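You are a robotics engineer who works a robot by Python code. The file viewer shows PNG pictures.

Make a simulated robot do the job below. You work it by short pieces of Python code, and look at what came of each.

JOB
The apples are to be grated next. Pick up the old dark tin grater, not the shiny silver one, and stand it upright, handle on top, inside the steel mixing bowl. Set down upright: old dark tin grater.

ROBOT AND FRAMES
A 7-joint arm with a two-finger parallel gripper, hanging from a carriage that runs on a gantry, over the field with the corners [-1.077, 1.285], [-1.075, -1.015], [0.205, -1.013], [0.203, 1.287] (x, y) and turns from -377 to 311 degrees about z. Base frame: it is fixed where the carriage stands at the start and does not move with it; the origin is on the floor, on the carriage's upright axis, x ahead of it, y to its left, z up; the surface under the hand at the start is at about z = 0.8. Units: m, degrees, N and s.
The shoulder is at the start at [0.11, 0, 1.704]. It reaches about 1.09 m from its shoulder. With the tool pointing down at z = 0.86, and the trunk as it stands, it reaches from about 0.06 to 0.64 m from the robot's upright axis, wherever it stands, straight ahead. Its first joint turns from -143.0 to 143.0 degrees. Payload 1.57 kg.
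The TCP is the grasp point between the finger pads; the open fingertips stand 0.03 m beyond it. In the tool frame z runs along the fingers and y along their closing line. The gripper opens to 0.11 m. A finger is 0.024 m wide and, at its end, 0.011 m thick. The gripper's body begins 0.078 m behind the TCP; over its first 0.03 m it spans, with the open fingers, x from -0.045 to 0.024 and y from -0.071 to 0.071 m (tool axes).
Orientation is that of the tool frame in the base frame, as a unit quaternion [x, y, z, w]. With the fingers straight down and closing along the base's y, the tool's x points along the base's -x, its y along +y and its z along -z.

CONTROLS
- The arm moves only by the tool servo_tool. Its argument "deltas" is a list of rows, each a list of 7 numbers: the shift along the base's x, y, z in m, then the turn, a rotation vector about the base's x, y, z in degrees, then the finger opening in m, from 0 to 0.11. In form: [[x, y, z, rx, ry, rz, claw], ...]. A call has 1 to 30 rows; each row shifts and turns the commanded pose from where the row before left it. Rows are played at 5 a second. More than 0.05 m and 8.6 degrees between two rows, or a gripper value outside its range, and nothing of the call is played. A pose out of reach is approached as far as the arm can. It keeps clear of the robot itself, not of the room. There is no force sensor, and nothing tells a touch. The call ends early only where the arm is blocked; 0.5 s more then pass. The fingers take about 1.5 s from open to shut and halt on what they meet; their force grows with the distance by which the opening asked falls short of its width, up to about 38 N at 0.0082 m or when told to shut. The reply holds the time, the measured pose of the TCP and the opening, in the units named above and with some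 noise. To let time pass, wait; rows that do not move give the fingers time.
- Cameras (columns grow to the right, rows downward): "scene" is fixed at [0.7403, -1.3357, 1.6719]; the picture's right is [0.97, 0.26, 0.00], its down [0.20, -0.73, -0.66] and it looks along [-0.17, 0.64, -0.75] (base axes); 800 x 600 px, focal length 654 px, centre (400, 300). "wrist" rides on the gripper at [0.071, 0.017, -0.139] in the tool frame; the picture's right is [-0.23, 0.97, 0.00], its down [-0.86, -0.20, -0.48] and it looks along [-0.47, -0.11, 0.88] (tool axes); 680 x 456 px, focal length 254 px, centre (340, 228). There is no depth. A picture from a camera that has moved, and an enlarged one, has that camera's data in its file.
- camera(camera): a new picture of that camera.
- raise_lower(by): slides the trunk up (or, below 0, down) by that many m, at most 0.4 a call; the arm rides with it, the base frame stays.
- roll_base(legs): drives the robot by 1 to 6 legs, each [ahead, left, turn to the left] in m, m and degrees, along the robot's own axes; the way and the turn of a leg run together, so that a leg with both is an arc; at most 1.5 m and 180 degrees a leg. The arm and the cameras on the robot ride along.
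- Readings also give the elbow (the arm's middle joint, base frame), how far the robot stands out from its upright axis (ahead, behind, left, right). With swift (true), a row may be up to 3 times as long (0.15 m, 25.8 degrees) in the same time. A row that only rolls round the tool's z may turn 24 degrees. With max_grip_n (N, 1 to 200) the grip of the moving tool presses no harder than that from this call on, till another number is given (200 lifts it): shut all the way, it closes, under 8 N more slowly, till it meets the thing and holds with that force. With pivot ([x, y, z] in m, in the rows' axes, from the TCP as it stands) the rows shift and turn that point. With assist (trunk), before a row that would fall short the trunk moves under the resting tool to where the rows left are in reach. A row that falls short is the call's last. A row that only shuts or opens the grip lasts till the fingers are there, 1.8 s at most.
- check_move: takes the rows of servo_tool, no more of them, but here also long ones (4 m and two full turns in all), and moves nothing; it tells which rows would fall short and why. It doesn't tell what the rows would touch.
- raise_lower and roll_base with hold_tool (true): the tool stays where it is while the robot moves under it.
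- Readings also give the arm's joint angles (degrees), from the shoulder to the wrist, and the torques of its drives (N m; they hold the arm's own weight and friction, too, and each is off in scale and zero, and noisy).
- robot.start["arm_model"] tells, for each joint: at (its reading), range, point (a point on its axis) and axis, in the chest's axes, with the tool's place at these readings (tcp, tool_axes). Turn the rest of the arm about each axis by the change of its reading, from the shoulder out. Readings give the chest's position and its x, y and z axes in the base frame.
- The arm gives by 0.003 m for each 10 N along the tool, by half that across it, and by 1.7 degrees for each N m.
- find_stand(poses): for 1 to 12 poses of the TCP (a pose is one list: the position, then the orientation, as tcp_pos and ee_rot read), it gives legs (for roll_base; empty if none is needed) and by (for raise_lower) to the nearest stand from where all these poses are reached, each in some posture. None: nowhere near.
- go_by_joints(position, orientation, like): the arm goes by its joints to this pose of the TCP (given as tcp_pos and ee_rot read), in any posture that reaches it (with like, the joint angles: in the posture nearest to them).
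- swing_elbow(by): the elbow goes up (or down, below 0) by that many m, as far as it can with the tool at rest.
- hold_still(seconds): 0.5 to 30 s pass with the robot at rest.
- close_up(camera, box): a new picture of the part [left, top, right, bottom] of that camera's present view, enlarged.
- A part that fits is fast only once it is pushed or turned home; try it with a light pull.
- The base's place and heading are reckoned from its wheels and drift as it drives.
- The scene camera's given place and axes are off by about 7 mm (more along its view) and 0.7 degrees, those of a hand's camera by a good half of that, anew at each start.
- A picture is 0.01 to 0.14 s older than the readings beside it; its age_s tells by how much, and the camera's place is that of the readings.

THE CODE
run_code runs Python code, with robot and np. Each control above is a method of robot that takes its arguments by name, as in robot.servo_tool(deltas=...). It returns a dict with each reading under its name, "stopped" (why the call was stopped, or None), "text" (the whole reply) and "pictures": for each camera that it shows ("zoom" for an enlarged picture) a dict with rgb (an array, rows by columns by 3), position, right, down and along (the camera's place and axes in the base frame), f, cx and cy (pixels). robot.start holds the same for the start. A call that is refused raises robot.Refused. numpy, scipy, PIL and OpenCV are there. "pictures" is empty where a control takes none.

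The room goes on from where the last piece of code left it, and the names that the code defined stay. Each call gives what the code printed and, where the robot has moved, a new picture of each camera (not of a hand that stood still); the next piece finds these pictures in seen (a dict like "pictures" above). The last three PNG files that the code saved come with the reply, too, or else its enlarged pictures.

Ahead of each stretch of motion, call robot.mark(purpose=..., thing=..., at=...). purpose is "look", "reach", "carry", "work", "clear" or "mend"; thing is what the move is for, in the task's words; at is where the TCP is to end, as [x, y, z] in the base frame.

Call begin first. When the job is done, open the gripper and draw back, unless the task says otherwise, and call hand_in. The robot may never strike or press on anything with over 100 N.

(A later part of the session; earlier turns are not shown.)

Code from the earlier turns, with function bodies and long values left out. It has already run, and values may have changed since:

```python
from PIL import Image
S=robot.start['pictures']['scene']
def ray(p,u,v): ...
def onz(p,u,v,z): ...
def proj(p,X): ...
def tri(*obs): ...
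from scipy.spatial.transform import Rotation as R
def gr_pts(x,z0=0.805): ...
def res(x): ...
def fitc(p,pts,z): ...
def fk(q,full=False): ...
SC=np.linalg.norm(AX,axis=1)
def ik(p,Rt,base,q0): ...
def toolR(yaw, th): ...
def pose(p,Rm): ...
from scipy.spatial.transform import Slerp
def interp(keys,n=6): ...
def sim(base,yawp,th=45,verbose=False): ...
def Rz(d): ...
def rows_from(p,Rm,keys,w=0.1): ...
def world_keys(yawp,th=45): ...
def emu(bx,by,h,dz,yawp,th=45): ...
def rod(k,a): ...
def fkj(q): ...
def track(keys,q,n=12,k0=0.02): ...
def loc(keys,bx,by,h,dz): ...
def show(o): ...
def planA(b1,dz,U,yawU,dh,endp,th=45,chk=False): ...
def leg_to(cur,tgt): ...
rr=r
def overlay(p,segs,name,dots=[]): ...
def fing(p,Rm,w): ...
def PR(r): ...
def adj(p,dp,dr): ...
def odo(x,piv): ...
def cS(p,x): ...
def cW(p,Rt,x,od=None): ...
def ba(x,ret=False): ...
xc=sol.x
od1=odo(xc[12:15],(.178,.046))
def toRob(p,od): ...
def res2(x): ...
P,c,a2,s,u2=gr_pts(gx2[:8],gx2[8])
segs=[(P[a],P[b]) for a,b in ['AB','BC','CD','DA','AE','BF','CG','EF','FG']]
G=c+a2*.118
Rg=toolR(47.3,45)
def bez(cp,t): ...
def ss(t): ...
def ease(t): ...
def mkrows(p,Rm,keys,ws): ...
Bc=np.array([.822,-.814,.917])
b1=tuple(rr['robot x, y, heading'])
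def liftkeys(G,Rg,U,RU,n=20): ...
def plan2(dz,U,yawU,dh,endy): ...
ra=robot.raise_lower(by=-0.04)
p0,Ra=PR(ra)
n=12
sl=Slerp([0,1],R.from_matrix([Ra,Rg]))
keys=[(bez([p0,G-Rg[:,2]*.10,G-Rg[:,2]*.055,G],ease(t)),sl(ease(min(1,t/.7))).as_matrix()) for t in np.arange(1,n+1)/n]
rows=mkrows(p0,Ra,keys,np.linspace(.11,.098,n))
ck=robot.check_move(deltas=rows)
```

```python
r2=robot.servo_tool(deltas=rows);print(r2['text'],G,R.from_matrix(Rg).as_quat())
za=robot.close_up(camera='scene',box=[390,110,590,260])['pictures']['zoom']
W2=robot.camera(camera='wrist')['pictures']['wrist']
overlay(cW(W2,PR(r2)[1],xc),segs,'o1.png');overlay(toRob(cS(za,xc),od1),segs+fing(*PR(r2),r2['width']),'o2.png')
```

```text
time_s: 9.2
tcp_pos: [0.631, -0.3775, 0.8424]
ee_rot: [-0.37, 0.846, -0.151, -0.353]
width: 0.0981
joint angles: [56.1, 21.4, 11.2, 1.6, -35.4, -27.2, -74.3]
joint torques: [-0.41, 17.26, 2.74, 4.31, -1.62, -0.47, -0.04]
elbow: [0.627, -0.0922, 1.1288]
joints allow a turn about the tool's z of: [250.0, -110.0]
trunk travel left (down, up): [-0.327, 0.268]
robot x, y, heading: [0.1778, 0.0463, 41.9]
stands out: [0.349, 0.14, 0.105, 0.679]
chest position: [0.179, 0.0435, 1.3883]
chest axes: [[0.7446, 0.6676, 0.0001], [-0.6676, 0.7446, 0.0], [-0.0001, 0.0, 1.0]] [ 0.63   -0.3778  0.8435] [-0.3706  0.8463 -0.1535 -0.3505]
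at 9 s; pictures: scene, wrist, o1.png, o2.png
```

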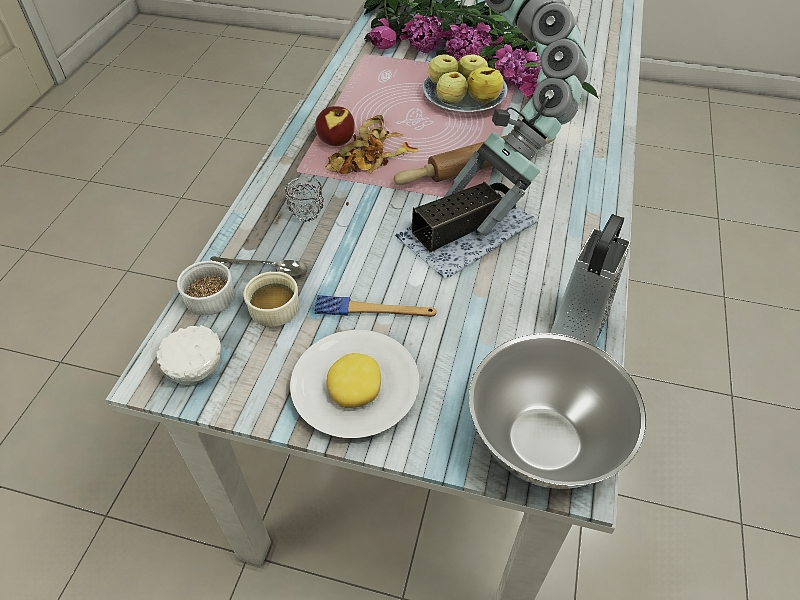

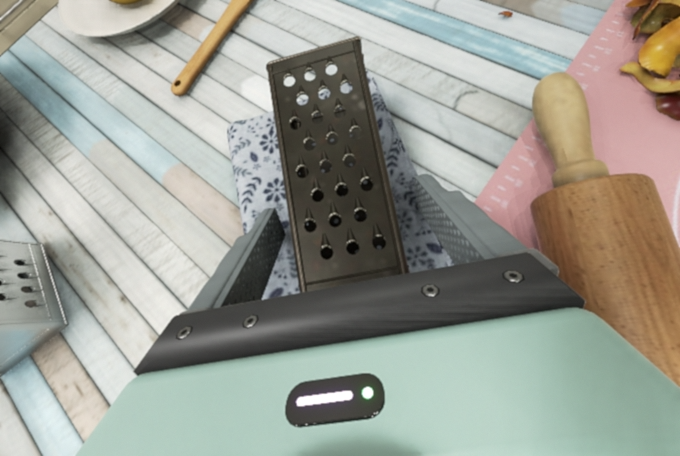

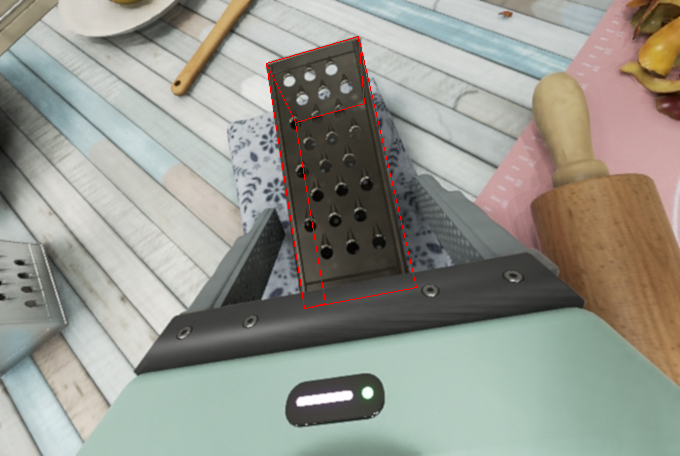

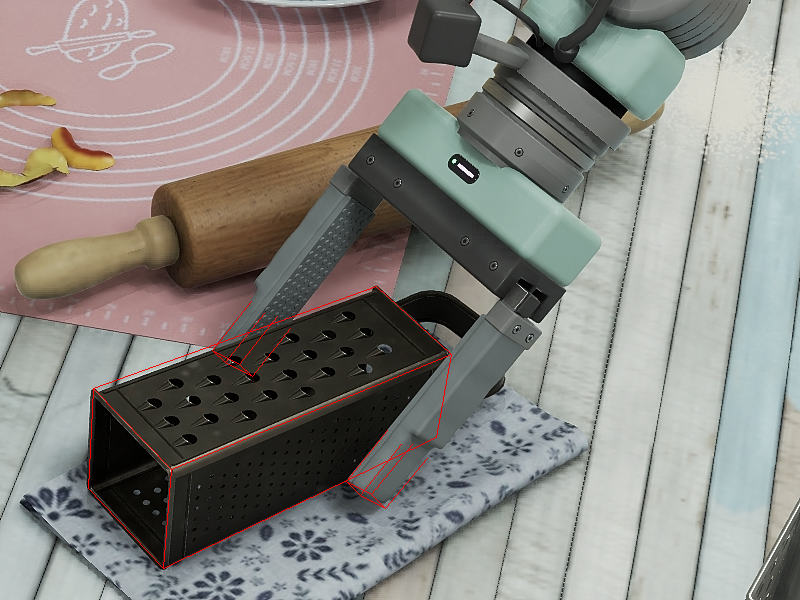

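```python
r3=robot.servo_tool(deltas=[[0,0,0,0,0,0,0.0]],max_grip_n=25);print(r3['text'])
zb=robot.close_up(camera='scene',box=[390,110,590,260])['pictures']['zoom']
W3=robot.camera(camera='wrist')['pictures']['wrist']
overlay(cW(W3,PR(r3)[1],xc),segs,'o1.png');overlay(toRob(cS(zb,xc),od1),segs,'o2.png')
```

```text
time_s: 11.1
tcp_pos: [0.6311, -0.378, 0.8422]
ee_rot: [-0.371, 0.846, -0.152, -0.352]
width: 0.0628
joint angles: [56.1, 21.4, 11.3, 1.6, -35.4, -27.1, -74.2]
joint torques: [0.23, 17.27, 2.44, 4.07, -1.69, -0.59, 0.14]
elbow: [0.6256, -0.0926, 1.13]
joints allow a turn about the tool's z of: [250.0, -110.0]
trunk travel left (down, up): [-0.327, 0.268]
robot x, y, heading: [0.1777, 0.0463, 41.9]
stands out: [0.349, 0.14, 0.105, 0.667]
chest position: [0.179, 0.0434, 1.3883]
chest axes: [[0.7446, 0.6676, 0.0], [-0.6676, 0.7446, 0.0], [0.0, 0.0, 1.0]]
at 11 s; pictures: scene, wrist, o1.png, o2.png
```

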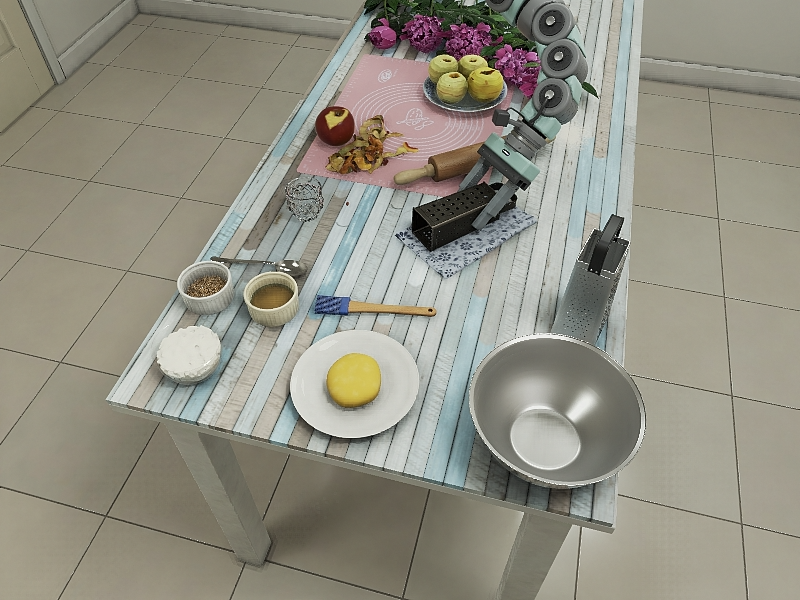

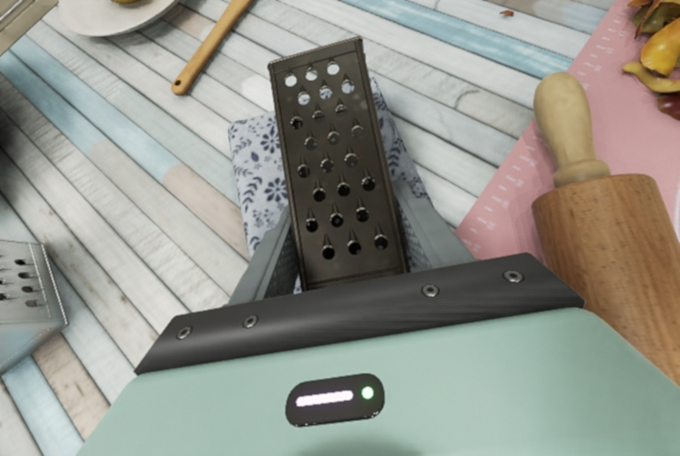

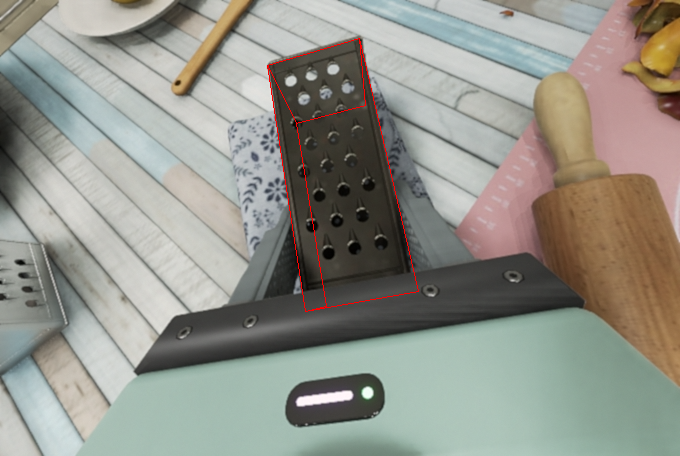

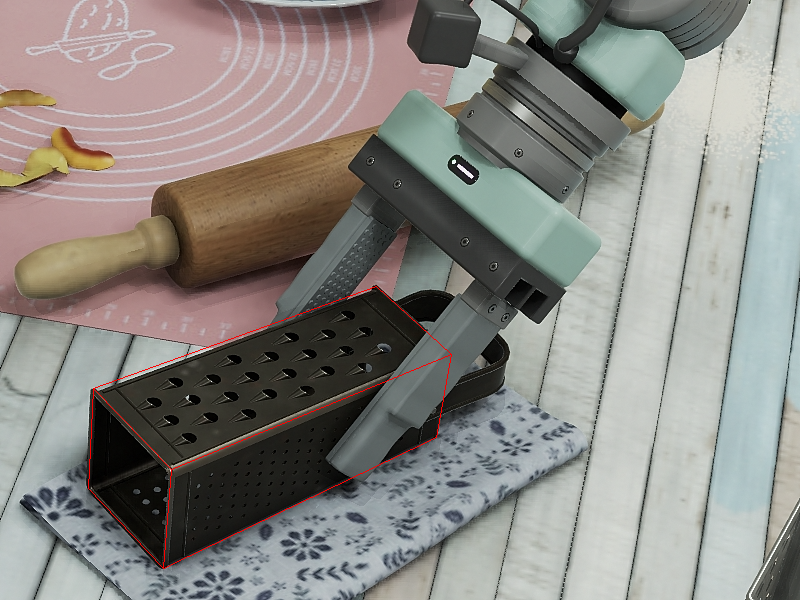

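```python
pG,RGm=PR(r3)
Pt={k:RGm.T@(v-pG) for k,v in P.items()};ct=RGm.T@(c-pG);at_=RGm.T@a2;st=RGm.T@s;ut=RGm.T@u2
def upright(yaw):
    Wd=np.array([[0,0,1.],Rz(yaw)@[0,1,0],Rz(yaw)@[-1,0,0]]).T
    return Wd@np.array([at_,st,ut])
U=np.array([.65,-.46,1.05]);RU=upright(-10);print(np.linalg.det(RU),RU,RU@ct)
keys=liftkeys(G,Rg,U,RU,22)
print([round(min((p+Rm@v)[2] for v in Pt.values()),3) for p,Rm in keys])
rows=mkrows(G,Rg,keys,0.0)
ck=robot.check_move(deltas=rows);print(ck['text'])
if 'would fall short' not in ck:
    robot.mark(purpose='carry',thing='old dark tin grater',at=[.822,-.814,.917])
    r4=robot.servo_tool(deltas=rows);print(r4['text'])
    def gseg(p,Rm):return [(p+Rm@Pt[a],p+Rm@Pt[b]) for a,b in ['AB','BC','CD','DA','AE','BF','CG','EF','FG']]
    zb=robot.close_up(camera='scene',box=[350,20,630,230])['pictures']['zoom']
    W4=robot.camera(camera='wrist')['pictures']['wrist']
    overlay(cW(W4,PR(r4)[1],xc),gseg(*PR(r4)),'o1.png');overlay(toRob(cS(zb,xc),od1),gseg(*PR(r4)),'o2.png')
```

```text
0.9999999999999996 [[-0.6768  0.1697  0.7163]
 [ 0.1173  0.9855 -0.1227]
 [-0.7268  0.001  -0.6869]] [ 0.009  -0.0007 -0.1183]
[np.float64(0.816), np.float64(0.827), np.float64(0.834), np.float64(0.84), np.float64(0.846), np.float64(0.85), np.float64(0.855), np.float64(0.858), np.float64(0.862), np.float64(0.865), np.float64(0.868), np.float64(0.872), np.float64(0.876), np.float64(0.881), np.float64(0.887), np.float64(0.893), np.float64(0.899), np.float64(0.906), np.float64(0.913), np.float64(0.92), np.float64(0.926), np.float64(0.932)]
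rows 22 max step 0.014 6.6
every row is in reach
time_s: 16.7
tcp_pos: [0.6503, -0.4603, 1.0498]
ee_rot: [0.08, 0.915, -0.033, 0.393]
width: 0.0628
joint angles: [83.7, 15.7, 27.0, 15.7, 75.9, -29.5, -47.7]
joint torques: [-0.46, 17.29, 4.8, 5.65, 1.41, 1.34, 0.05]
elbow: [0.3447, -0.2489, 1.1687]
joints allow a turn about the tool's z of: [230.0, -120.0]
trunk travel left (down, up): [-0.327, 0.268]
robot x, y, heading: [0.1778, 0.0462, 41.9]
stands out: [0.349, 0.172, 0.1, 0.738]
chest position: [0.1798, 0.0441, 1.3925]
chest axes: [[0.7446, 0.6676, 0.0], [-0.6676, 0.7446, 0.0], [0.0, 0.0, 1.0]]
at 17 s; pictures: scene, wrist, o1.png, o2.png
```

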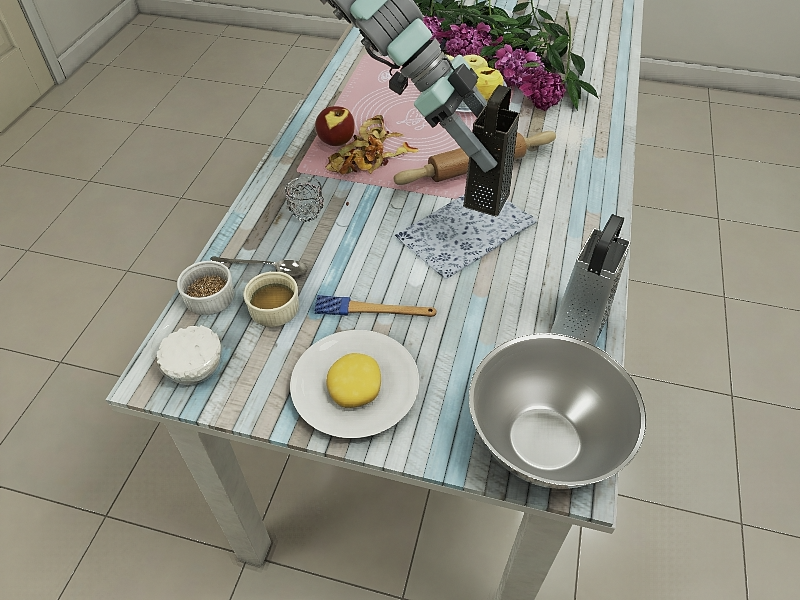

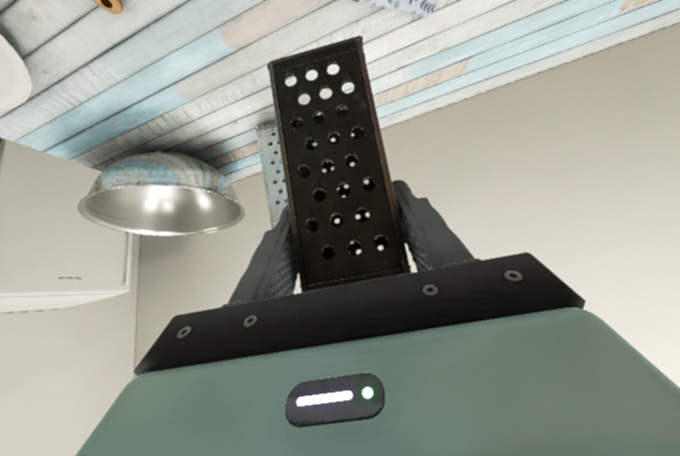

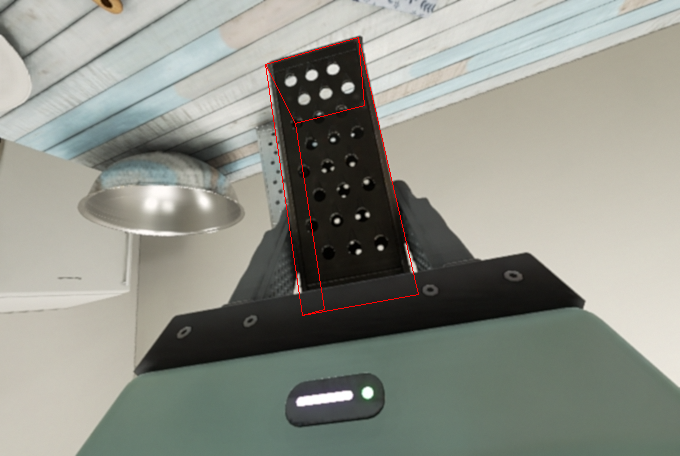

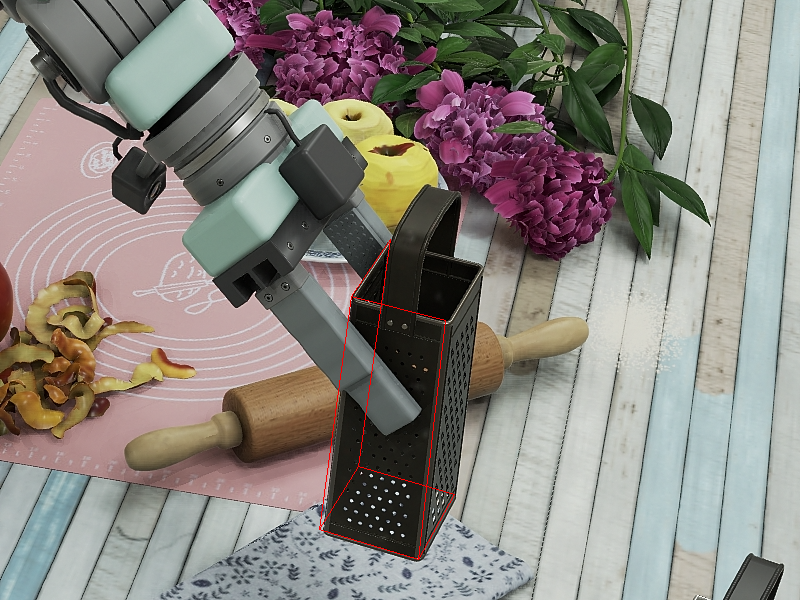

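```python
zr=robot.close_up(camera='wrist',box=[60,125,260,259])['pictures']['zoom']
def circ(cx,cy,z,r,n=48):
    q=[np.array([cx+r*np.cos(t),cy+r*np.sin(t),z]) for t in np.linspace(0,2*np.pi,n+1)];return list(zip(q[:-1],q[1:]))
overlay(cW(zr,PR(r4)[1],xc,od1),circ(.8221,-.8137,.895,.1197),'o1.png')
b1=tuple(r4['robot x, y, heading']);p4,R4=PR(r4)
def plan3(dh,endy,bx2=.195):
    bx,by,h=b1;rel=Rz(dh)@(p4-[bx,by,0]);b2=(bx2,endy-rel[1],h+dh);end=rel+[b2[0],b2[1],0];Rp=Rz(dh)@R4
    Bt=np.array([.822,-.814,.798])-Rp@ct
    k2=[(Bt+[-.01,0,.1],Rp),(Bt-[0,0,.008],Rp),(Bt-Rp[:,2]*.13+[0,0,.02],Rp)]
    L=loc(k2,*b2,1.3925-1.6197)
    ks=[(Rz(h)@p+[bx,by,1.3925],Rz(h)@Rm) for p,Rm in L]
    print('b2',np.round(b2,3),'end',end,robot.check_move(deltas=rows_from(p4,R4,ks,0.))['text']);return b2
for dh,ey in[(13,-.80),(17,-.805),(20,-.81)]:plan3(dh,ey)
```

```text
b2 [ 0.195 -0.413 54.9  ] end [ 0.7693 -0.8     1.0498] every row is in reach
b2 [ 0.195 -0.459 58.9  ] end [ 0.7949 -0.805   1.0498] every row is in reach
b2 [ 0.195 -0.496 61.9  ] end [ 0.8122 -0.81    1.0498] every row is in reach
at 17 s; pictures: scene, wrist, o1.png
```

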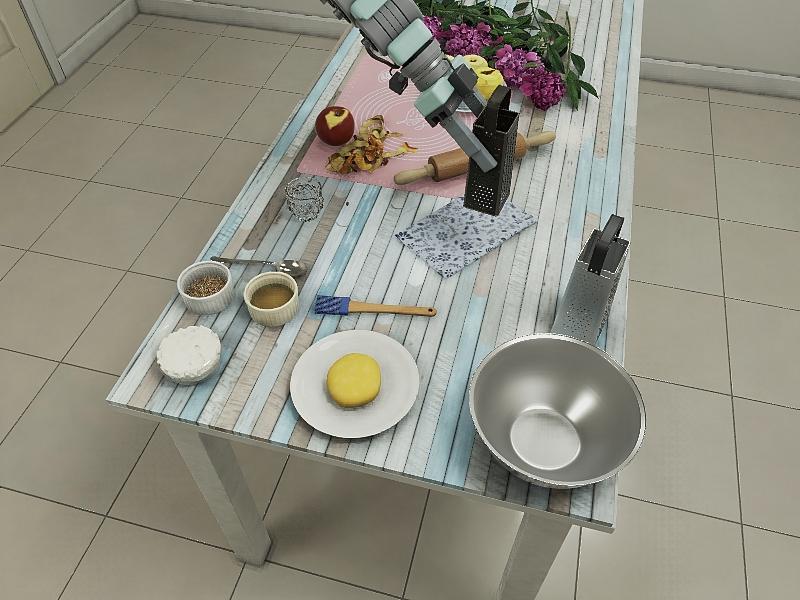

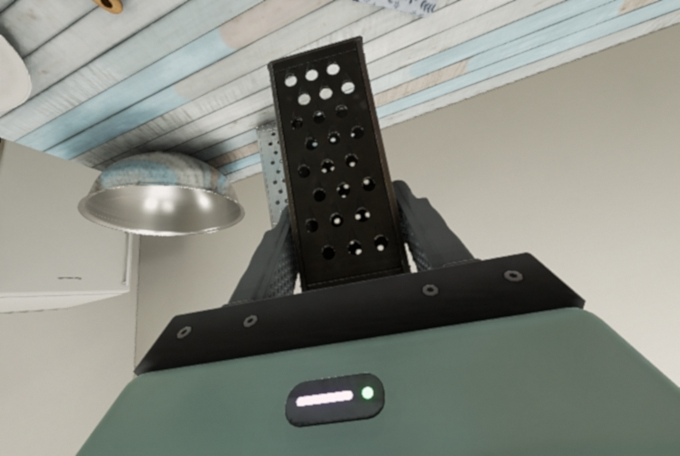

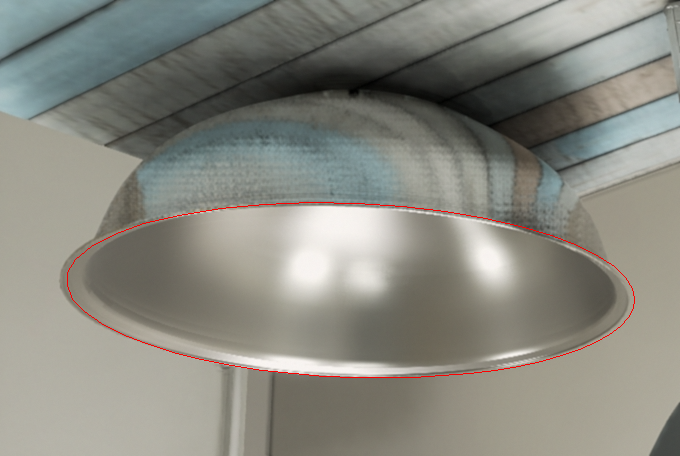

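```python
b2=plan3(15,-.805)
leg=leg_to(b1,b2);print(leg)
sil=np.array([[.8086,-.6222],[.8328,-.5335],[.8998,-.5508],[.876,-.64]]);silp=np.vstack([np.linspace(sil[i],sil[(i+1)%4],20) for i in range(4)])
dm=[]
for t in np.linspace(.01,1,40):
    th=leg[2]*t;D=Rz(b1[2]+th/2)@np.array([leg[0],leg[1],0])*t*np.sinc(np.radians(th/2)/np.pi)
    cc=Rz(th)@(p4+R4@ct-[b1[0],b1[1],0])+[b1[0],b1[1],0]+D
    dm.append(np.linalg.norm(silp-cc[:2],axis=1).min()-.046)
print('min gap',min(dm))
if min(dm)>.04:
    robot.mark(purpose='carry',thing='old dark tin grater',at=[.813,-.814,.917])
    r5=robot.roll_base(legs=[leg]);print(r5['text'])
```

```text
b2 [ 0.195 -0.438 56.9  ] end [ 0.7825 -0.805   1.0498] every row is in reach
[-0.35750432749613037, -0.3291363896020768, 15.0]
min gap 0.0474207471332396
time_s: 19.7
tcp_pos: [0.7787, -0.807, 1.0492]
ee_rot: [-0.04, 0.918, 0.019, 0.393]
width: 0.0628
joint angles: [83.7, 15.7, 27.0, 15.7, 76.0, -29.5, -47.7]
joint torques: [-0.28, 18.99, 4.75, 5.72, 1.47, 1.26, 0.03]
elbow: [0.4322, -0.6823, 1.171]
trunk travel left (down, up): [-0.33, 0.265]
robot x, y, heading: [0.1952, -0.444, 56.8]
stands out: [0.349, 0.172, 0.1, 0.738]
chest position: [0.1944, -0.4421, 1.3925]
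chest axes: [[0.5483, 0.8363, -0.0001], [-0.8363, 0.5483, 0.0001], [0.0001, 0.0, 1.0]]
at 20 s; pictures: scene, wrist
```

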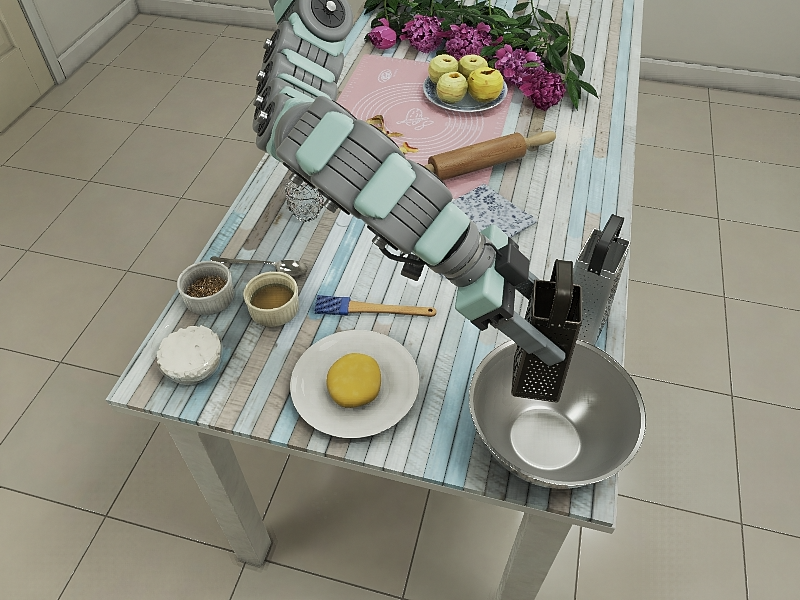

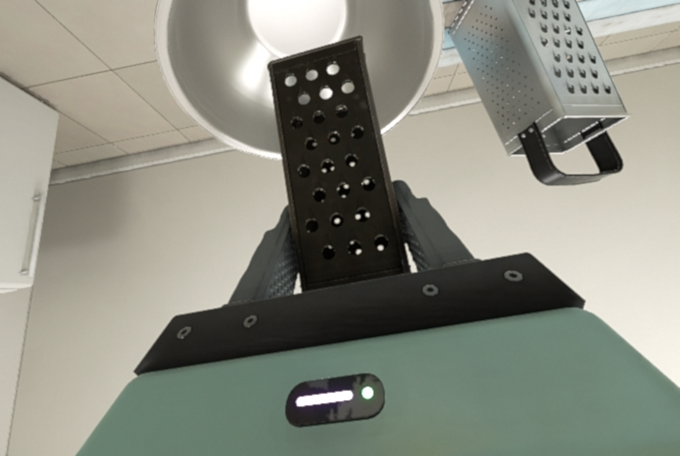

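```python
p5,R5=PR(r5)
zr=robot.close_up(camera='wrist',box=[140,0,460,215])['pictures']['zoom']
zq=robot.close_up(camera='scene',box=[440,250,690,438])['pictures']['zoom']
bs=circ(.8221,-.8137,.895,.1197)+circ(.8221,-.8137,.797,.0505)
overlay(cW(zr,R5,xc),bs+gseg(p5,R5),'o1.png');overlay(cS(zq,xc),bs+gseg(p5,R5),'o2.png')
im=Image.fromarray(zr['rgb']).resize((1360,912),Image.BICUBIC);im.save('o3.png')
```

```text
at 20 s; pictures: o1.png, o2.png, o3.png
```

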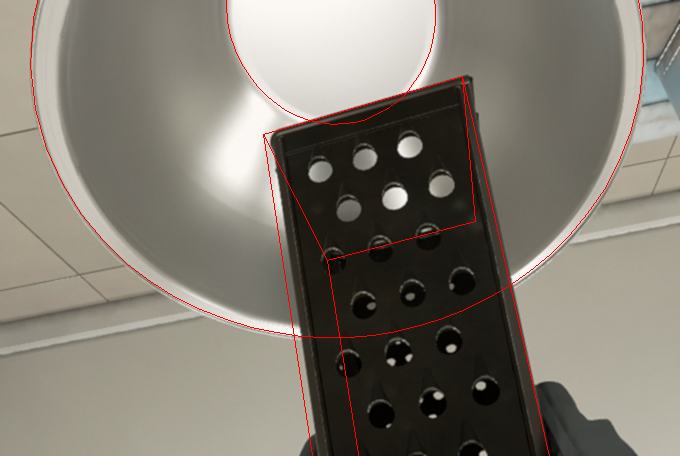

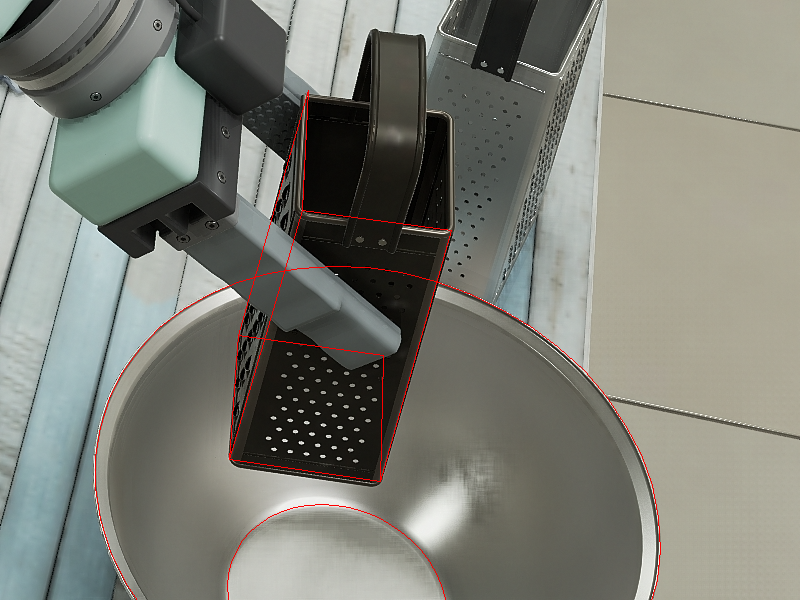

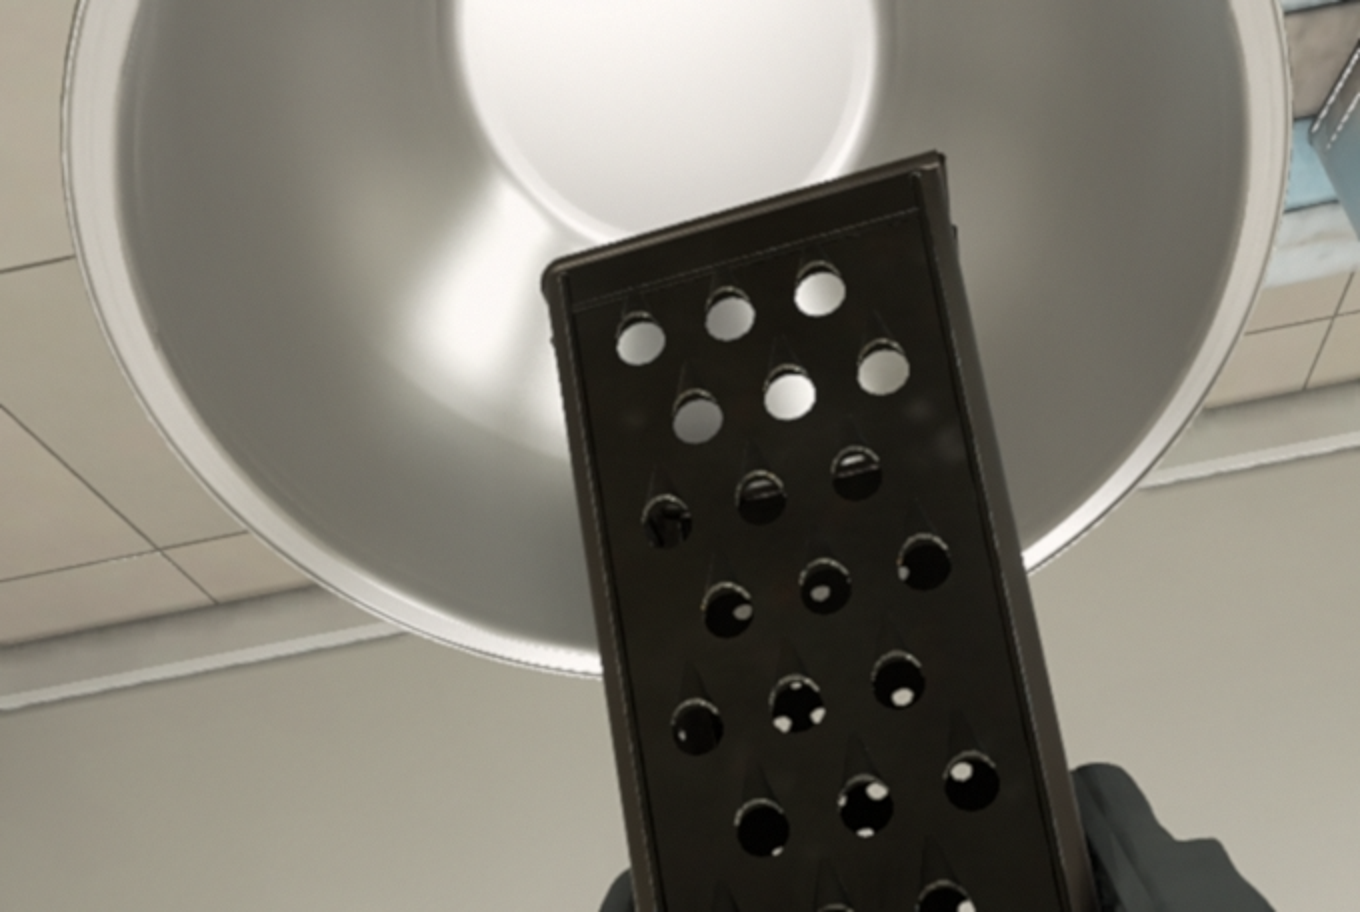

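```python
Rp=upright(4.8);print(np.degrees(R.from_matrix(Rp@R5.T).as_rotvec()))
foot=np.array([.8225,-.8145,.798]);Bt=foot-Rp@ct;print(Bt)
tgt=Bt+[0,0,.008];n=13;sl=Slerp([0,1],R.from_matrix([R5,Rp]))
keys=[(bez([p5,[tgt[0],tgt[1],p5[2]-.02],tgt+[0,0,.05],tgt],ease(t)),sl(t).as_matrix()) for t in np.arange(1,n+1)/n]
rows=mkrows(p5,R5,keys,0.0)
ck=robot.check_move(deltas=rows+[[0,0,-.012,0,0,0,0]]);print(ck['text'])
if 'would fall short' not in ck:
    robot.mark(purpose='carry',thing='old dark tin grater',at=[float(v) for v in Bt])
    r6=robot.servo_tool(deltas=rows);print(r6['text']);p6,R6=PR(r6);print('foot',p6+R6@ct,'axis',R6@at_)
    zr=robot.close_up(camera='wrist',box=[220,0,420,134])['pictures']['zoom']
    zq=robot.close_up(camera='scene',box=[470,360,630,480])['pictures']['zoom']
    overlay(cW(zr,R6,xc),bs+gseg(p6,R6),'o1.png');overlay(cS(zq,xc),bs+gseg(p6,R6),'o2.png');Image.fromarray(zq['rgb']).save('o3.png')
```

```text
[-0.118  -0.2671 -0.0442]
[ 0.8137 -0.8161  0.9163]
rows 13 max step 0.014 0.0
every row is in reach
time_s: 22.9
tcp_pos: [0.8131, -0.8153, 0.9239]
ee_rot: [-0.039, 0.918, 0.017, 0.394]
width: 0.0628
joint angles: [83.6, 16.9, 19.7, 9.4, 65.6, -24.6, -66.6]
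joint torques: [-0.59, 18.51, 3.91, 6.24, 1.62, 0.09, 0.08]
elbow: [0.4769, -0.6626, 1.1247]
joints allow a turn about the tool's z of: [290.0, -110.0]
trunk travel left (down, up): [-0.33, 0.265]
robot x, y, heading: [0.1953, -0.4445, 56.9]
stands out: [0.349, 0.156, 0.1, 0.772]
chest position: [0.1946, -0.4426, 1.3925]
chest axes: [[0.5482, 0.8363, 0.0], [-0.8363, 0.5482, 0.0001], [0.0001, 0.0, 1.0]]
foot [ 0.8216 -0.8138  0.8055] axis [0.0027 0.0007 1.    ]
at 23 s; pictures: scene, wrist, o1.png, o2.png, o3.png
```

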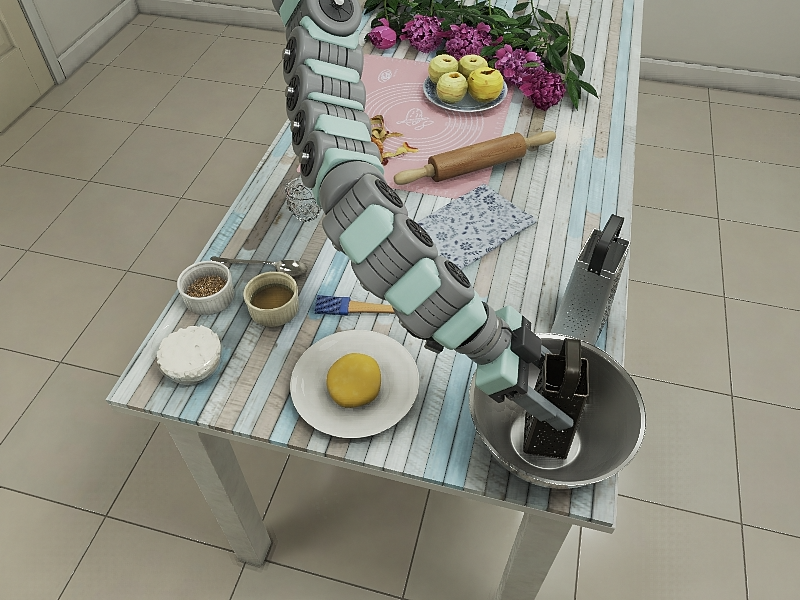

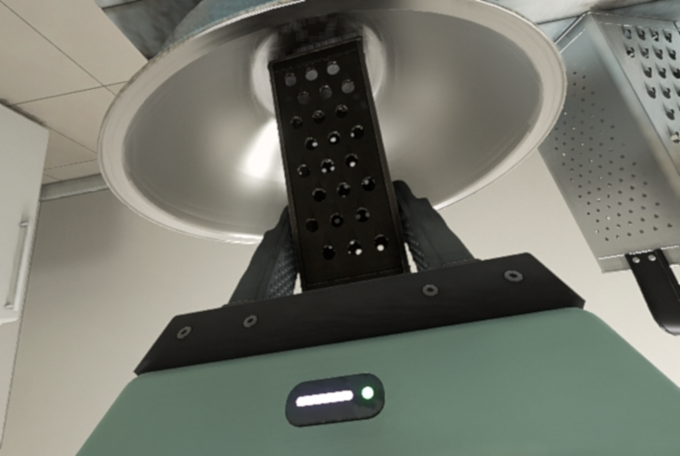

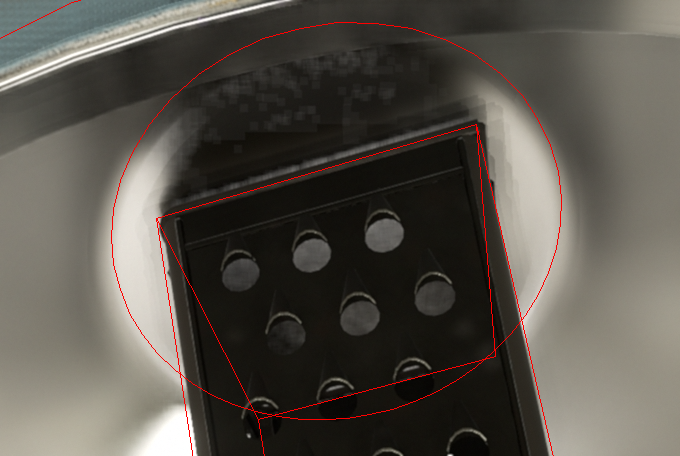

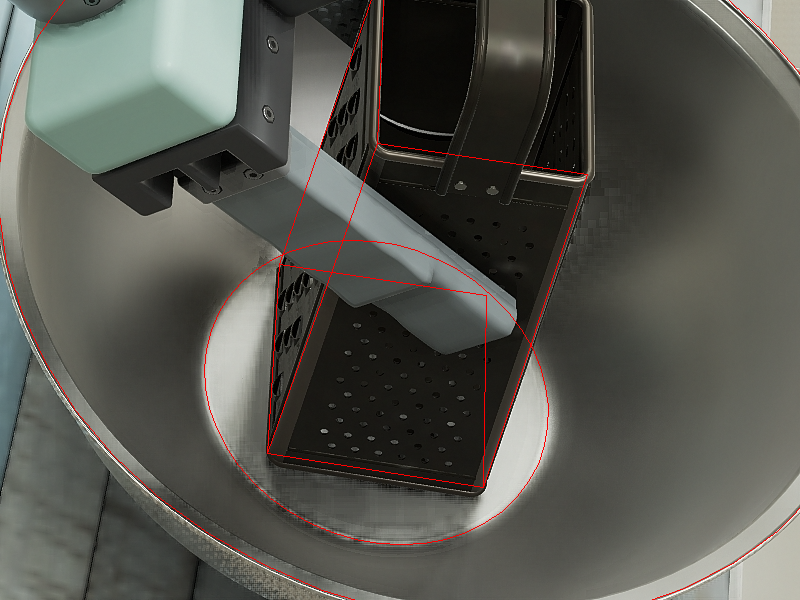

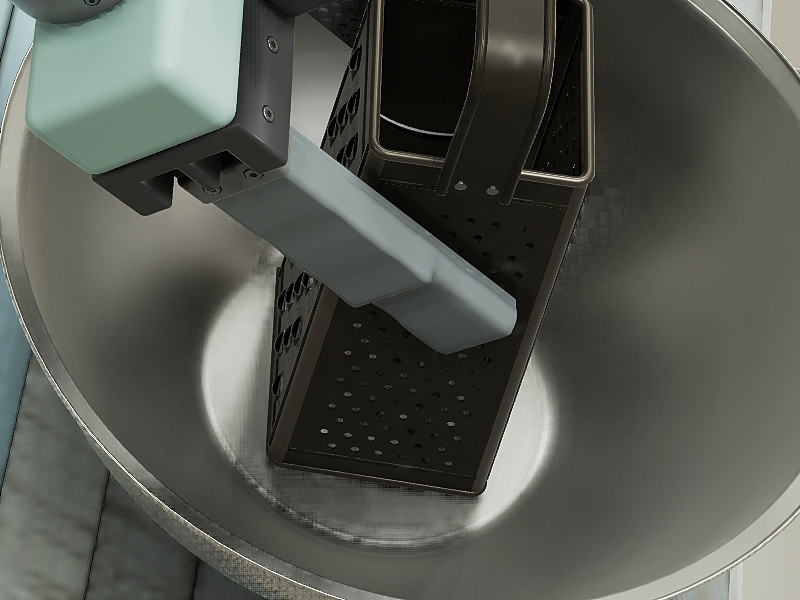

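```python
zr2=robot.close_up(camera='wrist',box=[255,10,375,90])['pictures']['zoom']
zq2=robot.close_up(camera='scene',box=[505,420,585,480])['pictures']['zoom']
zr3=robot.close_up(camera='wrist',box=[80,0,590,342])['pictures']['zoom']
Image.fromarray(np.clip((zr2['rgb']/255.)**.55*255,0,255).astype('uint8')).save('o1.png')
Image.fromarray(np.clip((zq2['rgb']/255.)**.6*255,0,255).astype('uint8')).save('o2.png')
overlay(cW(zr3,R6,xc),bs,'o3.png')
cw=cW(zr2,R6,xc);mid=p6+R6@(Pt['A']+Pt['B'])/2
for g in(0,.002,.004,.008):print(g,proj(cw,mid-[0,0,2*g]))
```

```text
0 [323.1799 231.6581]
0.002 [318.2945 205.6004]
0.004 [313.4726 179.8811]
0.008 [304.0141 129.4312]
at 23 s; pictures: o1.png, o2.png, o3.png
```

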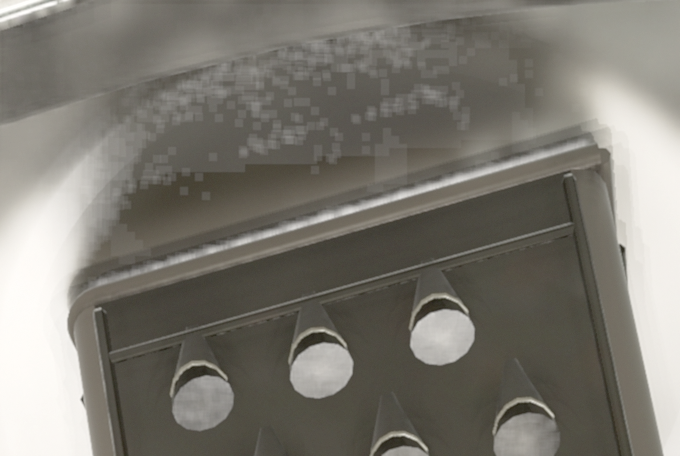

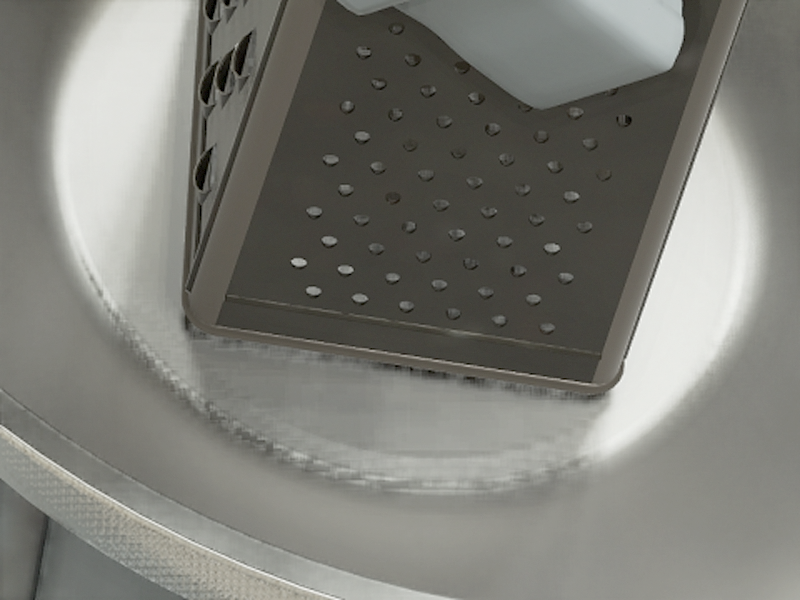

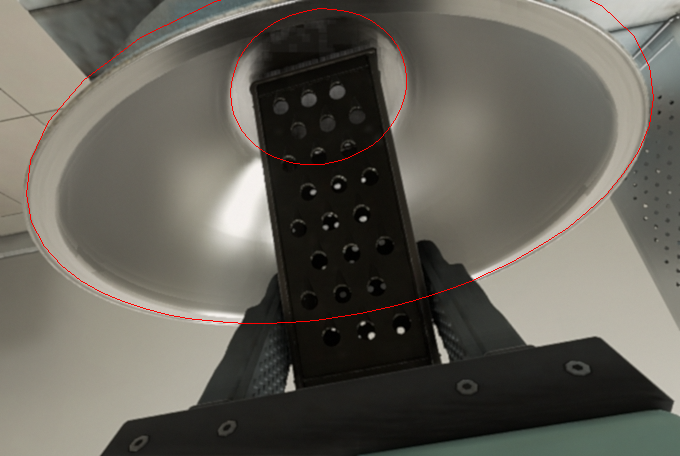

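```python
robot.mark(purpose='carry',thing='old dark tin grater',at=[float(v) for v in p6-[0,0,.003]])
r7=robot.servo_tool(deltas=[[0,0,-.002,0,0,0,0],[0,0,-.001,0,0,0,0]]);print(r7['text'])
zr2=robot.close_up(camera='wrist',box=[255,10,375,90])['pictures']['zoom']
zq2=robot.close_up(camera='scene',box=[505,420,585,480])['pictures']['zoom']
Image.fromarray(np.clip((zr2['rgb']/255.)**.55*255,0,255).astype('uint8')).save('o1.png')
Image.fromarray(np.clip((zq2['rgb']/255.)**.6*255,0,255).astype('uint8')).save('o2.png')
```

```text
time_s: 23.3
tcp_pos: [0.8133, -0.8155, 0.9238]
ee_rot: [-0.04, 0.918, 0.018, 0.394]
width: 0.0628
joint angles: [83.6, 16.9, 19.7, 9.3, 65.6, -24.6, -66.7]
joint torques: [-0.3, 8.12, 3.45, -0.76, 0.67, 0.01, 0.03]
elbow: [0.48, -0.6644, 1.1231]
joints allow a turn about the tool's z of: [290.0, -110.0]
trunk travel left (down, up): [-0.33, 0.265]
robot x, y, heading: [0.1953, -0.4445, 56.9]
stands out: [0.349, 0.156, 0.1, 0.772]
chest position: [0.1947, -0.4426, 1.3926]
chest axes: [[0.5482, 0.8364, 0.0], [-0.8364, 0.5482, -0.0001], [-0.0001, 0.0, 1.0]]
at 23 s; pictures: scene, wrist, o1.png, o2.png
```

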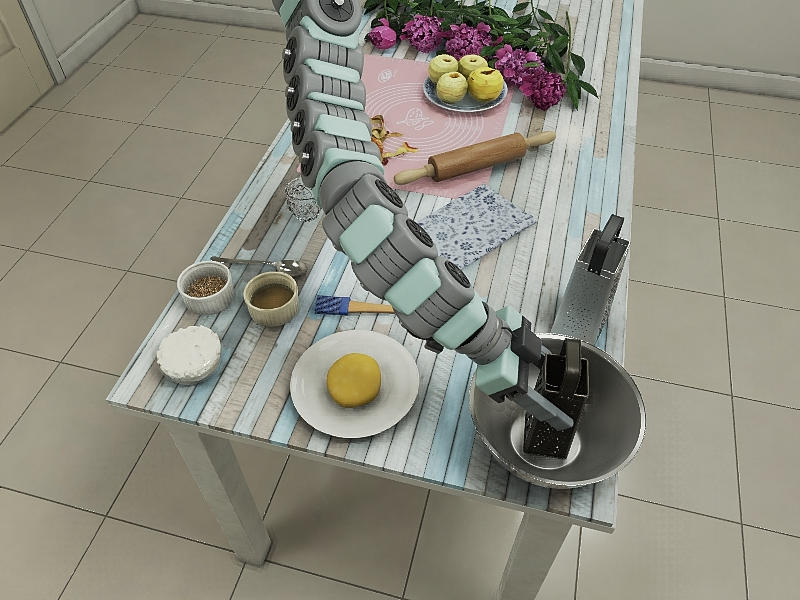

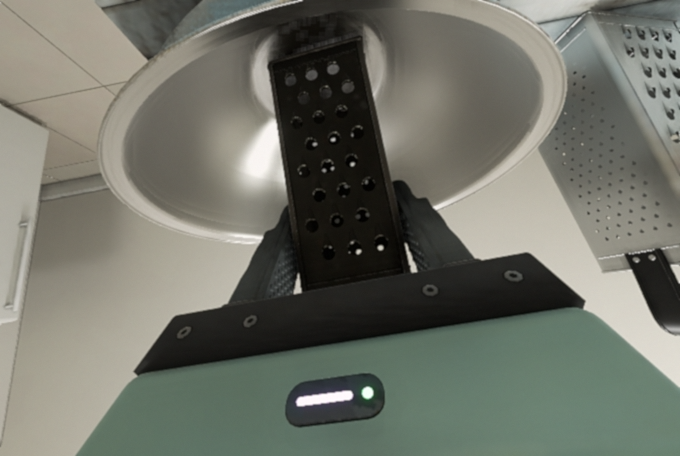

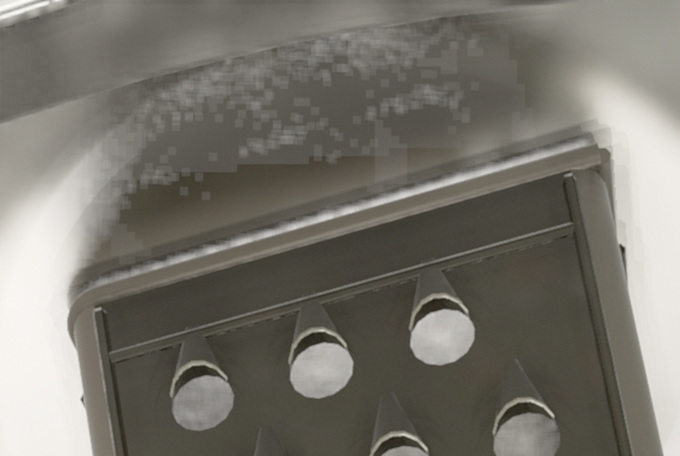

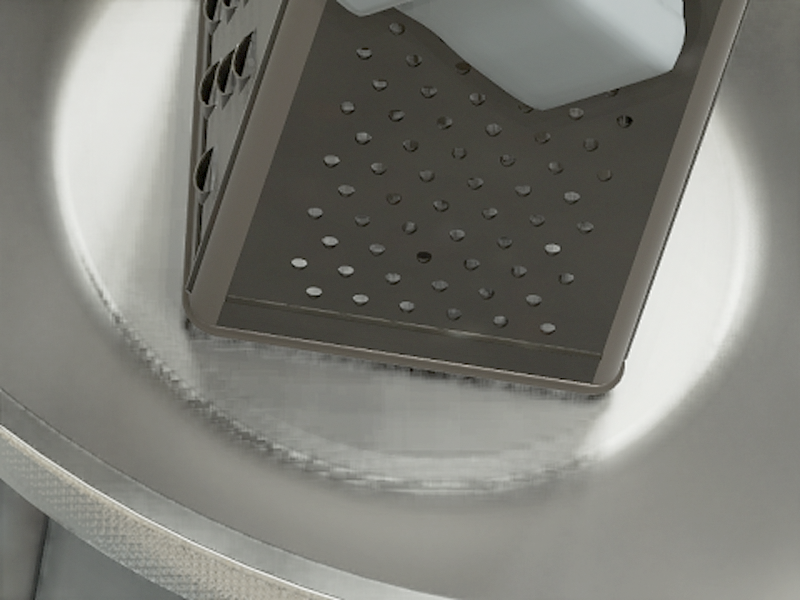

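```python
p7,R7=PR(r7)
back=-R7[:,2]*.15+[0,0,.03];n=8
e=np.diff([ease(t) for t in np.arange(n+1)/n])
rows=[[0,0,0,0,0,0,.10]]+[[*map(float,back*k),0,0,0,.10] for k in e]
ck=robot.check_move(deltas=rows);print(ck['text'])
if 'would fall short' not in ck:
    robot.mark(purpose='clear',thing='old dark tin grater',at=[float(v) for v in p7+back])
    r8=robot.servo_tool(deltas=rows);print(r8['text'])
    zq=robot.close_up(camera='scene',box=[440,300,690,488])['pictures']['zoom']
```

```text
every row is in reach
time_s: 26.3
tcp_pos: [0.7069, -0.8254, 1.0552]
ee_rot: [-0.039, 0.919, 0.017, 0.393]
width: 0.0998
joint angles: [92.9, 14.2, 28.4, 17.8, 84.2, -30.7, -47.6]
joint torques: [-0.66, 15.3, 4.31, 4.05, 1.11, 0.51, -0.05]
elbow: [0.3667, -0.6938, 1.1652]
joints allow a turn about the tool's z of: [220.0, -120.0]
trunk travel left (down, up): [-0.33, 0.265]
robot x, y, heading: [0.1953, -0.4445, 56.9]
stands out: [0.349, 0.226, 0.1, 0.698]
chest position: [0.1946, -0.4426, 1.3925]
chest axes: [[0.5482, 0.8363, 0.0], [-0.8363, 0.5482, -0.0001], [0.0, 0.0, 1.0]]
at 26 s; pictures: scene, wrist, 082_zoom.png
```

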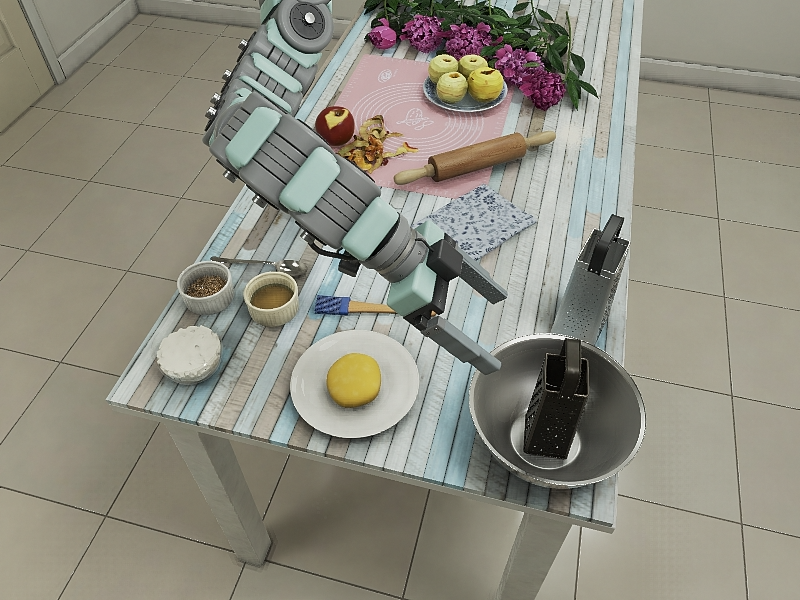

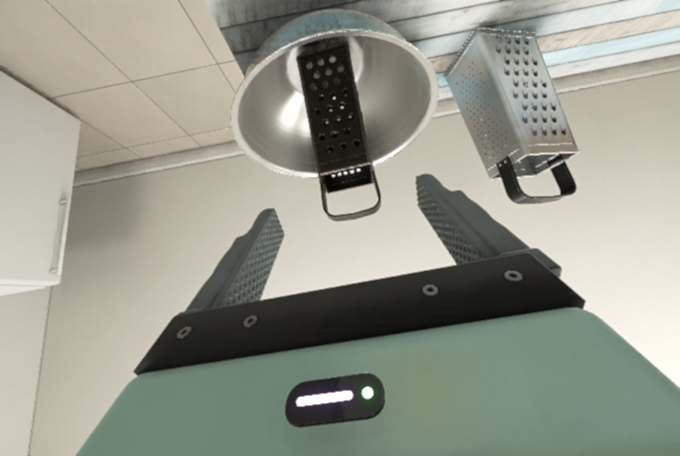

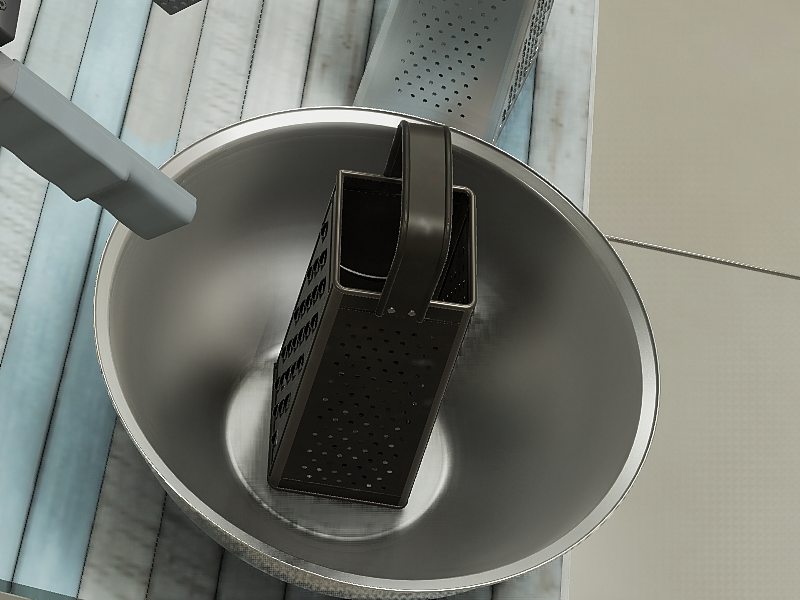

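```python
zq=robot.close_up(camera='scene',box=[440,300,690,488])['pictures']['zoom']
zr=robot.close_up(camera='wrist',box=[170,0,520,235])['pictures']['zoom']
overlay(cS(zq,xc),bs+gseg(p7,upright(4.8)),'o1.png');overlay(cW(zr,PR(r8)[1],xc),bs+gseg(p7,upright(4.8)),'o2.png')
now=robot.camera(camera='scene')['pictures']['scene']['rgb']
Image.fromarray(((now.astype(float)+S['rgb'])/2).astype('uint8')).save('o3.png')
```

```text
at 26 s; pictures: o1.png, o2.png, o3.png
```

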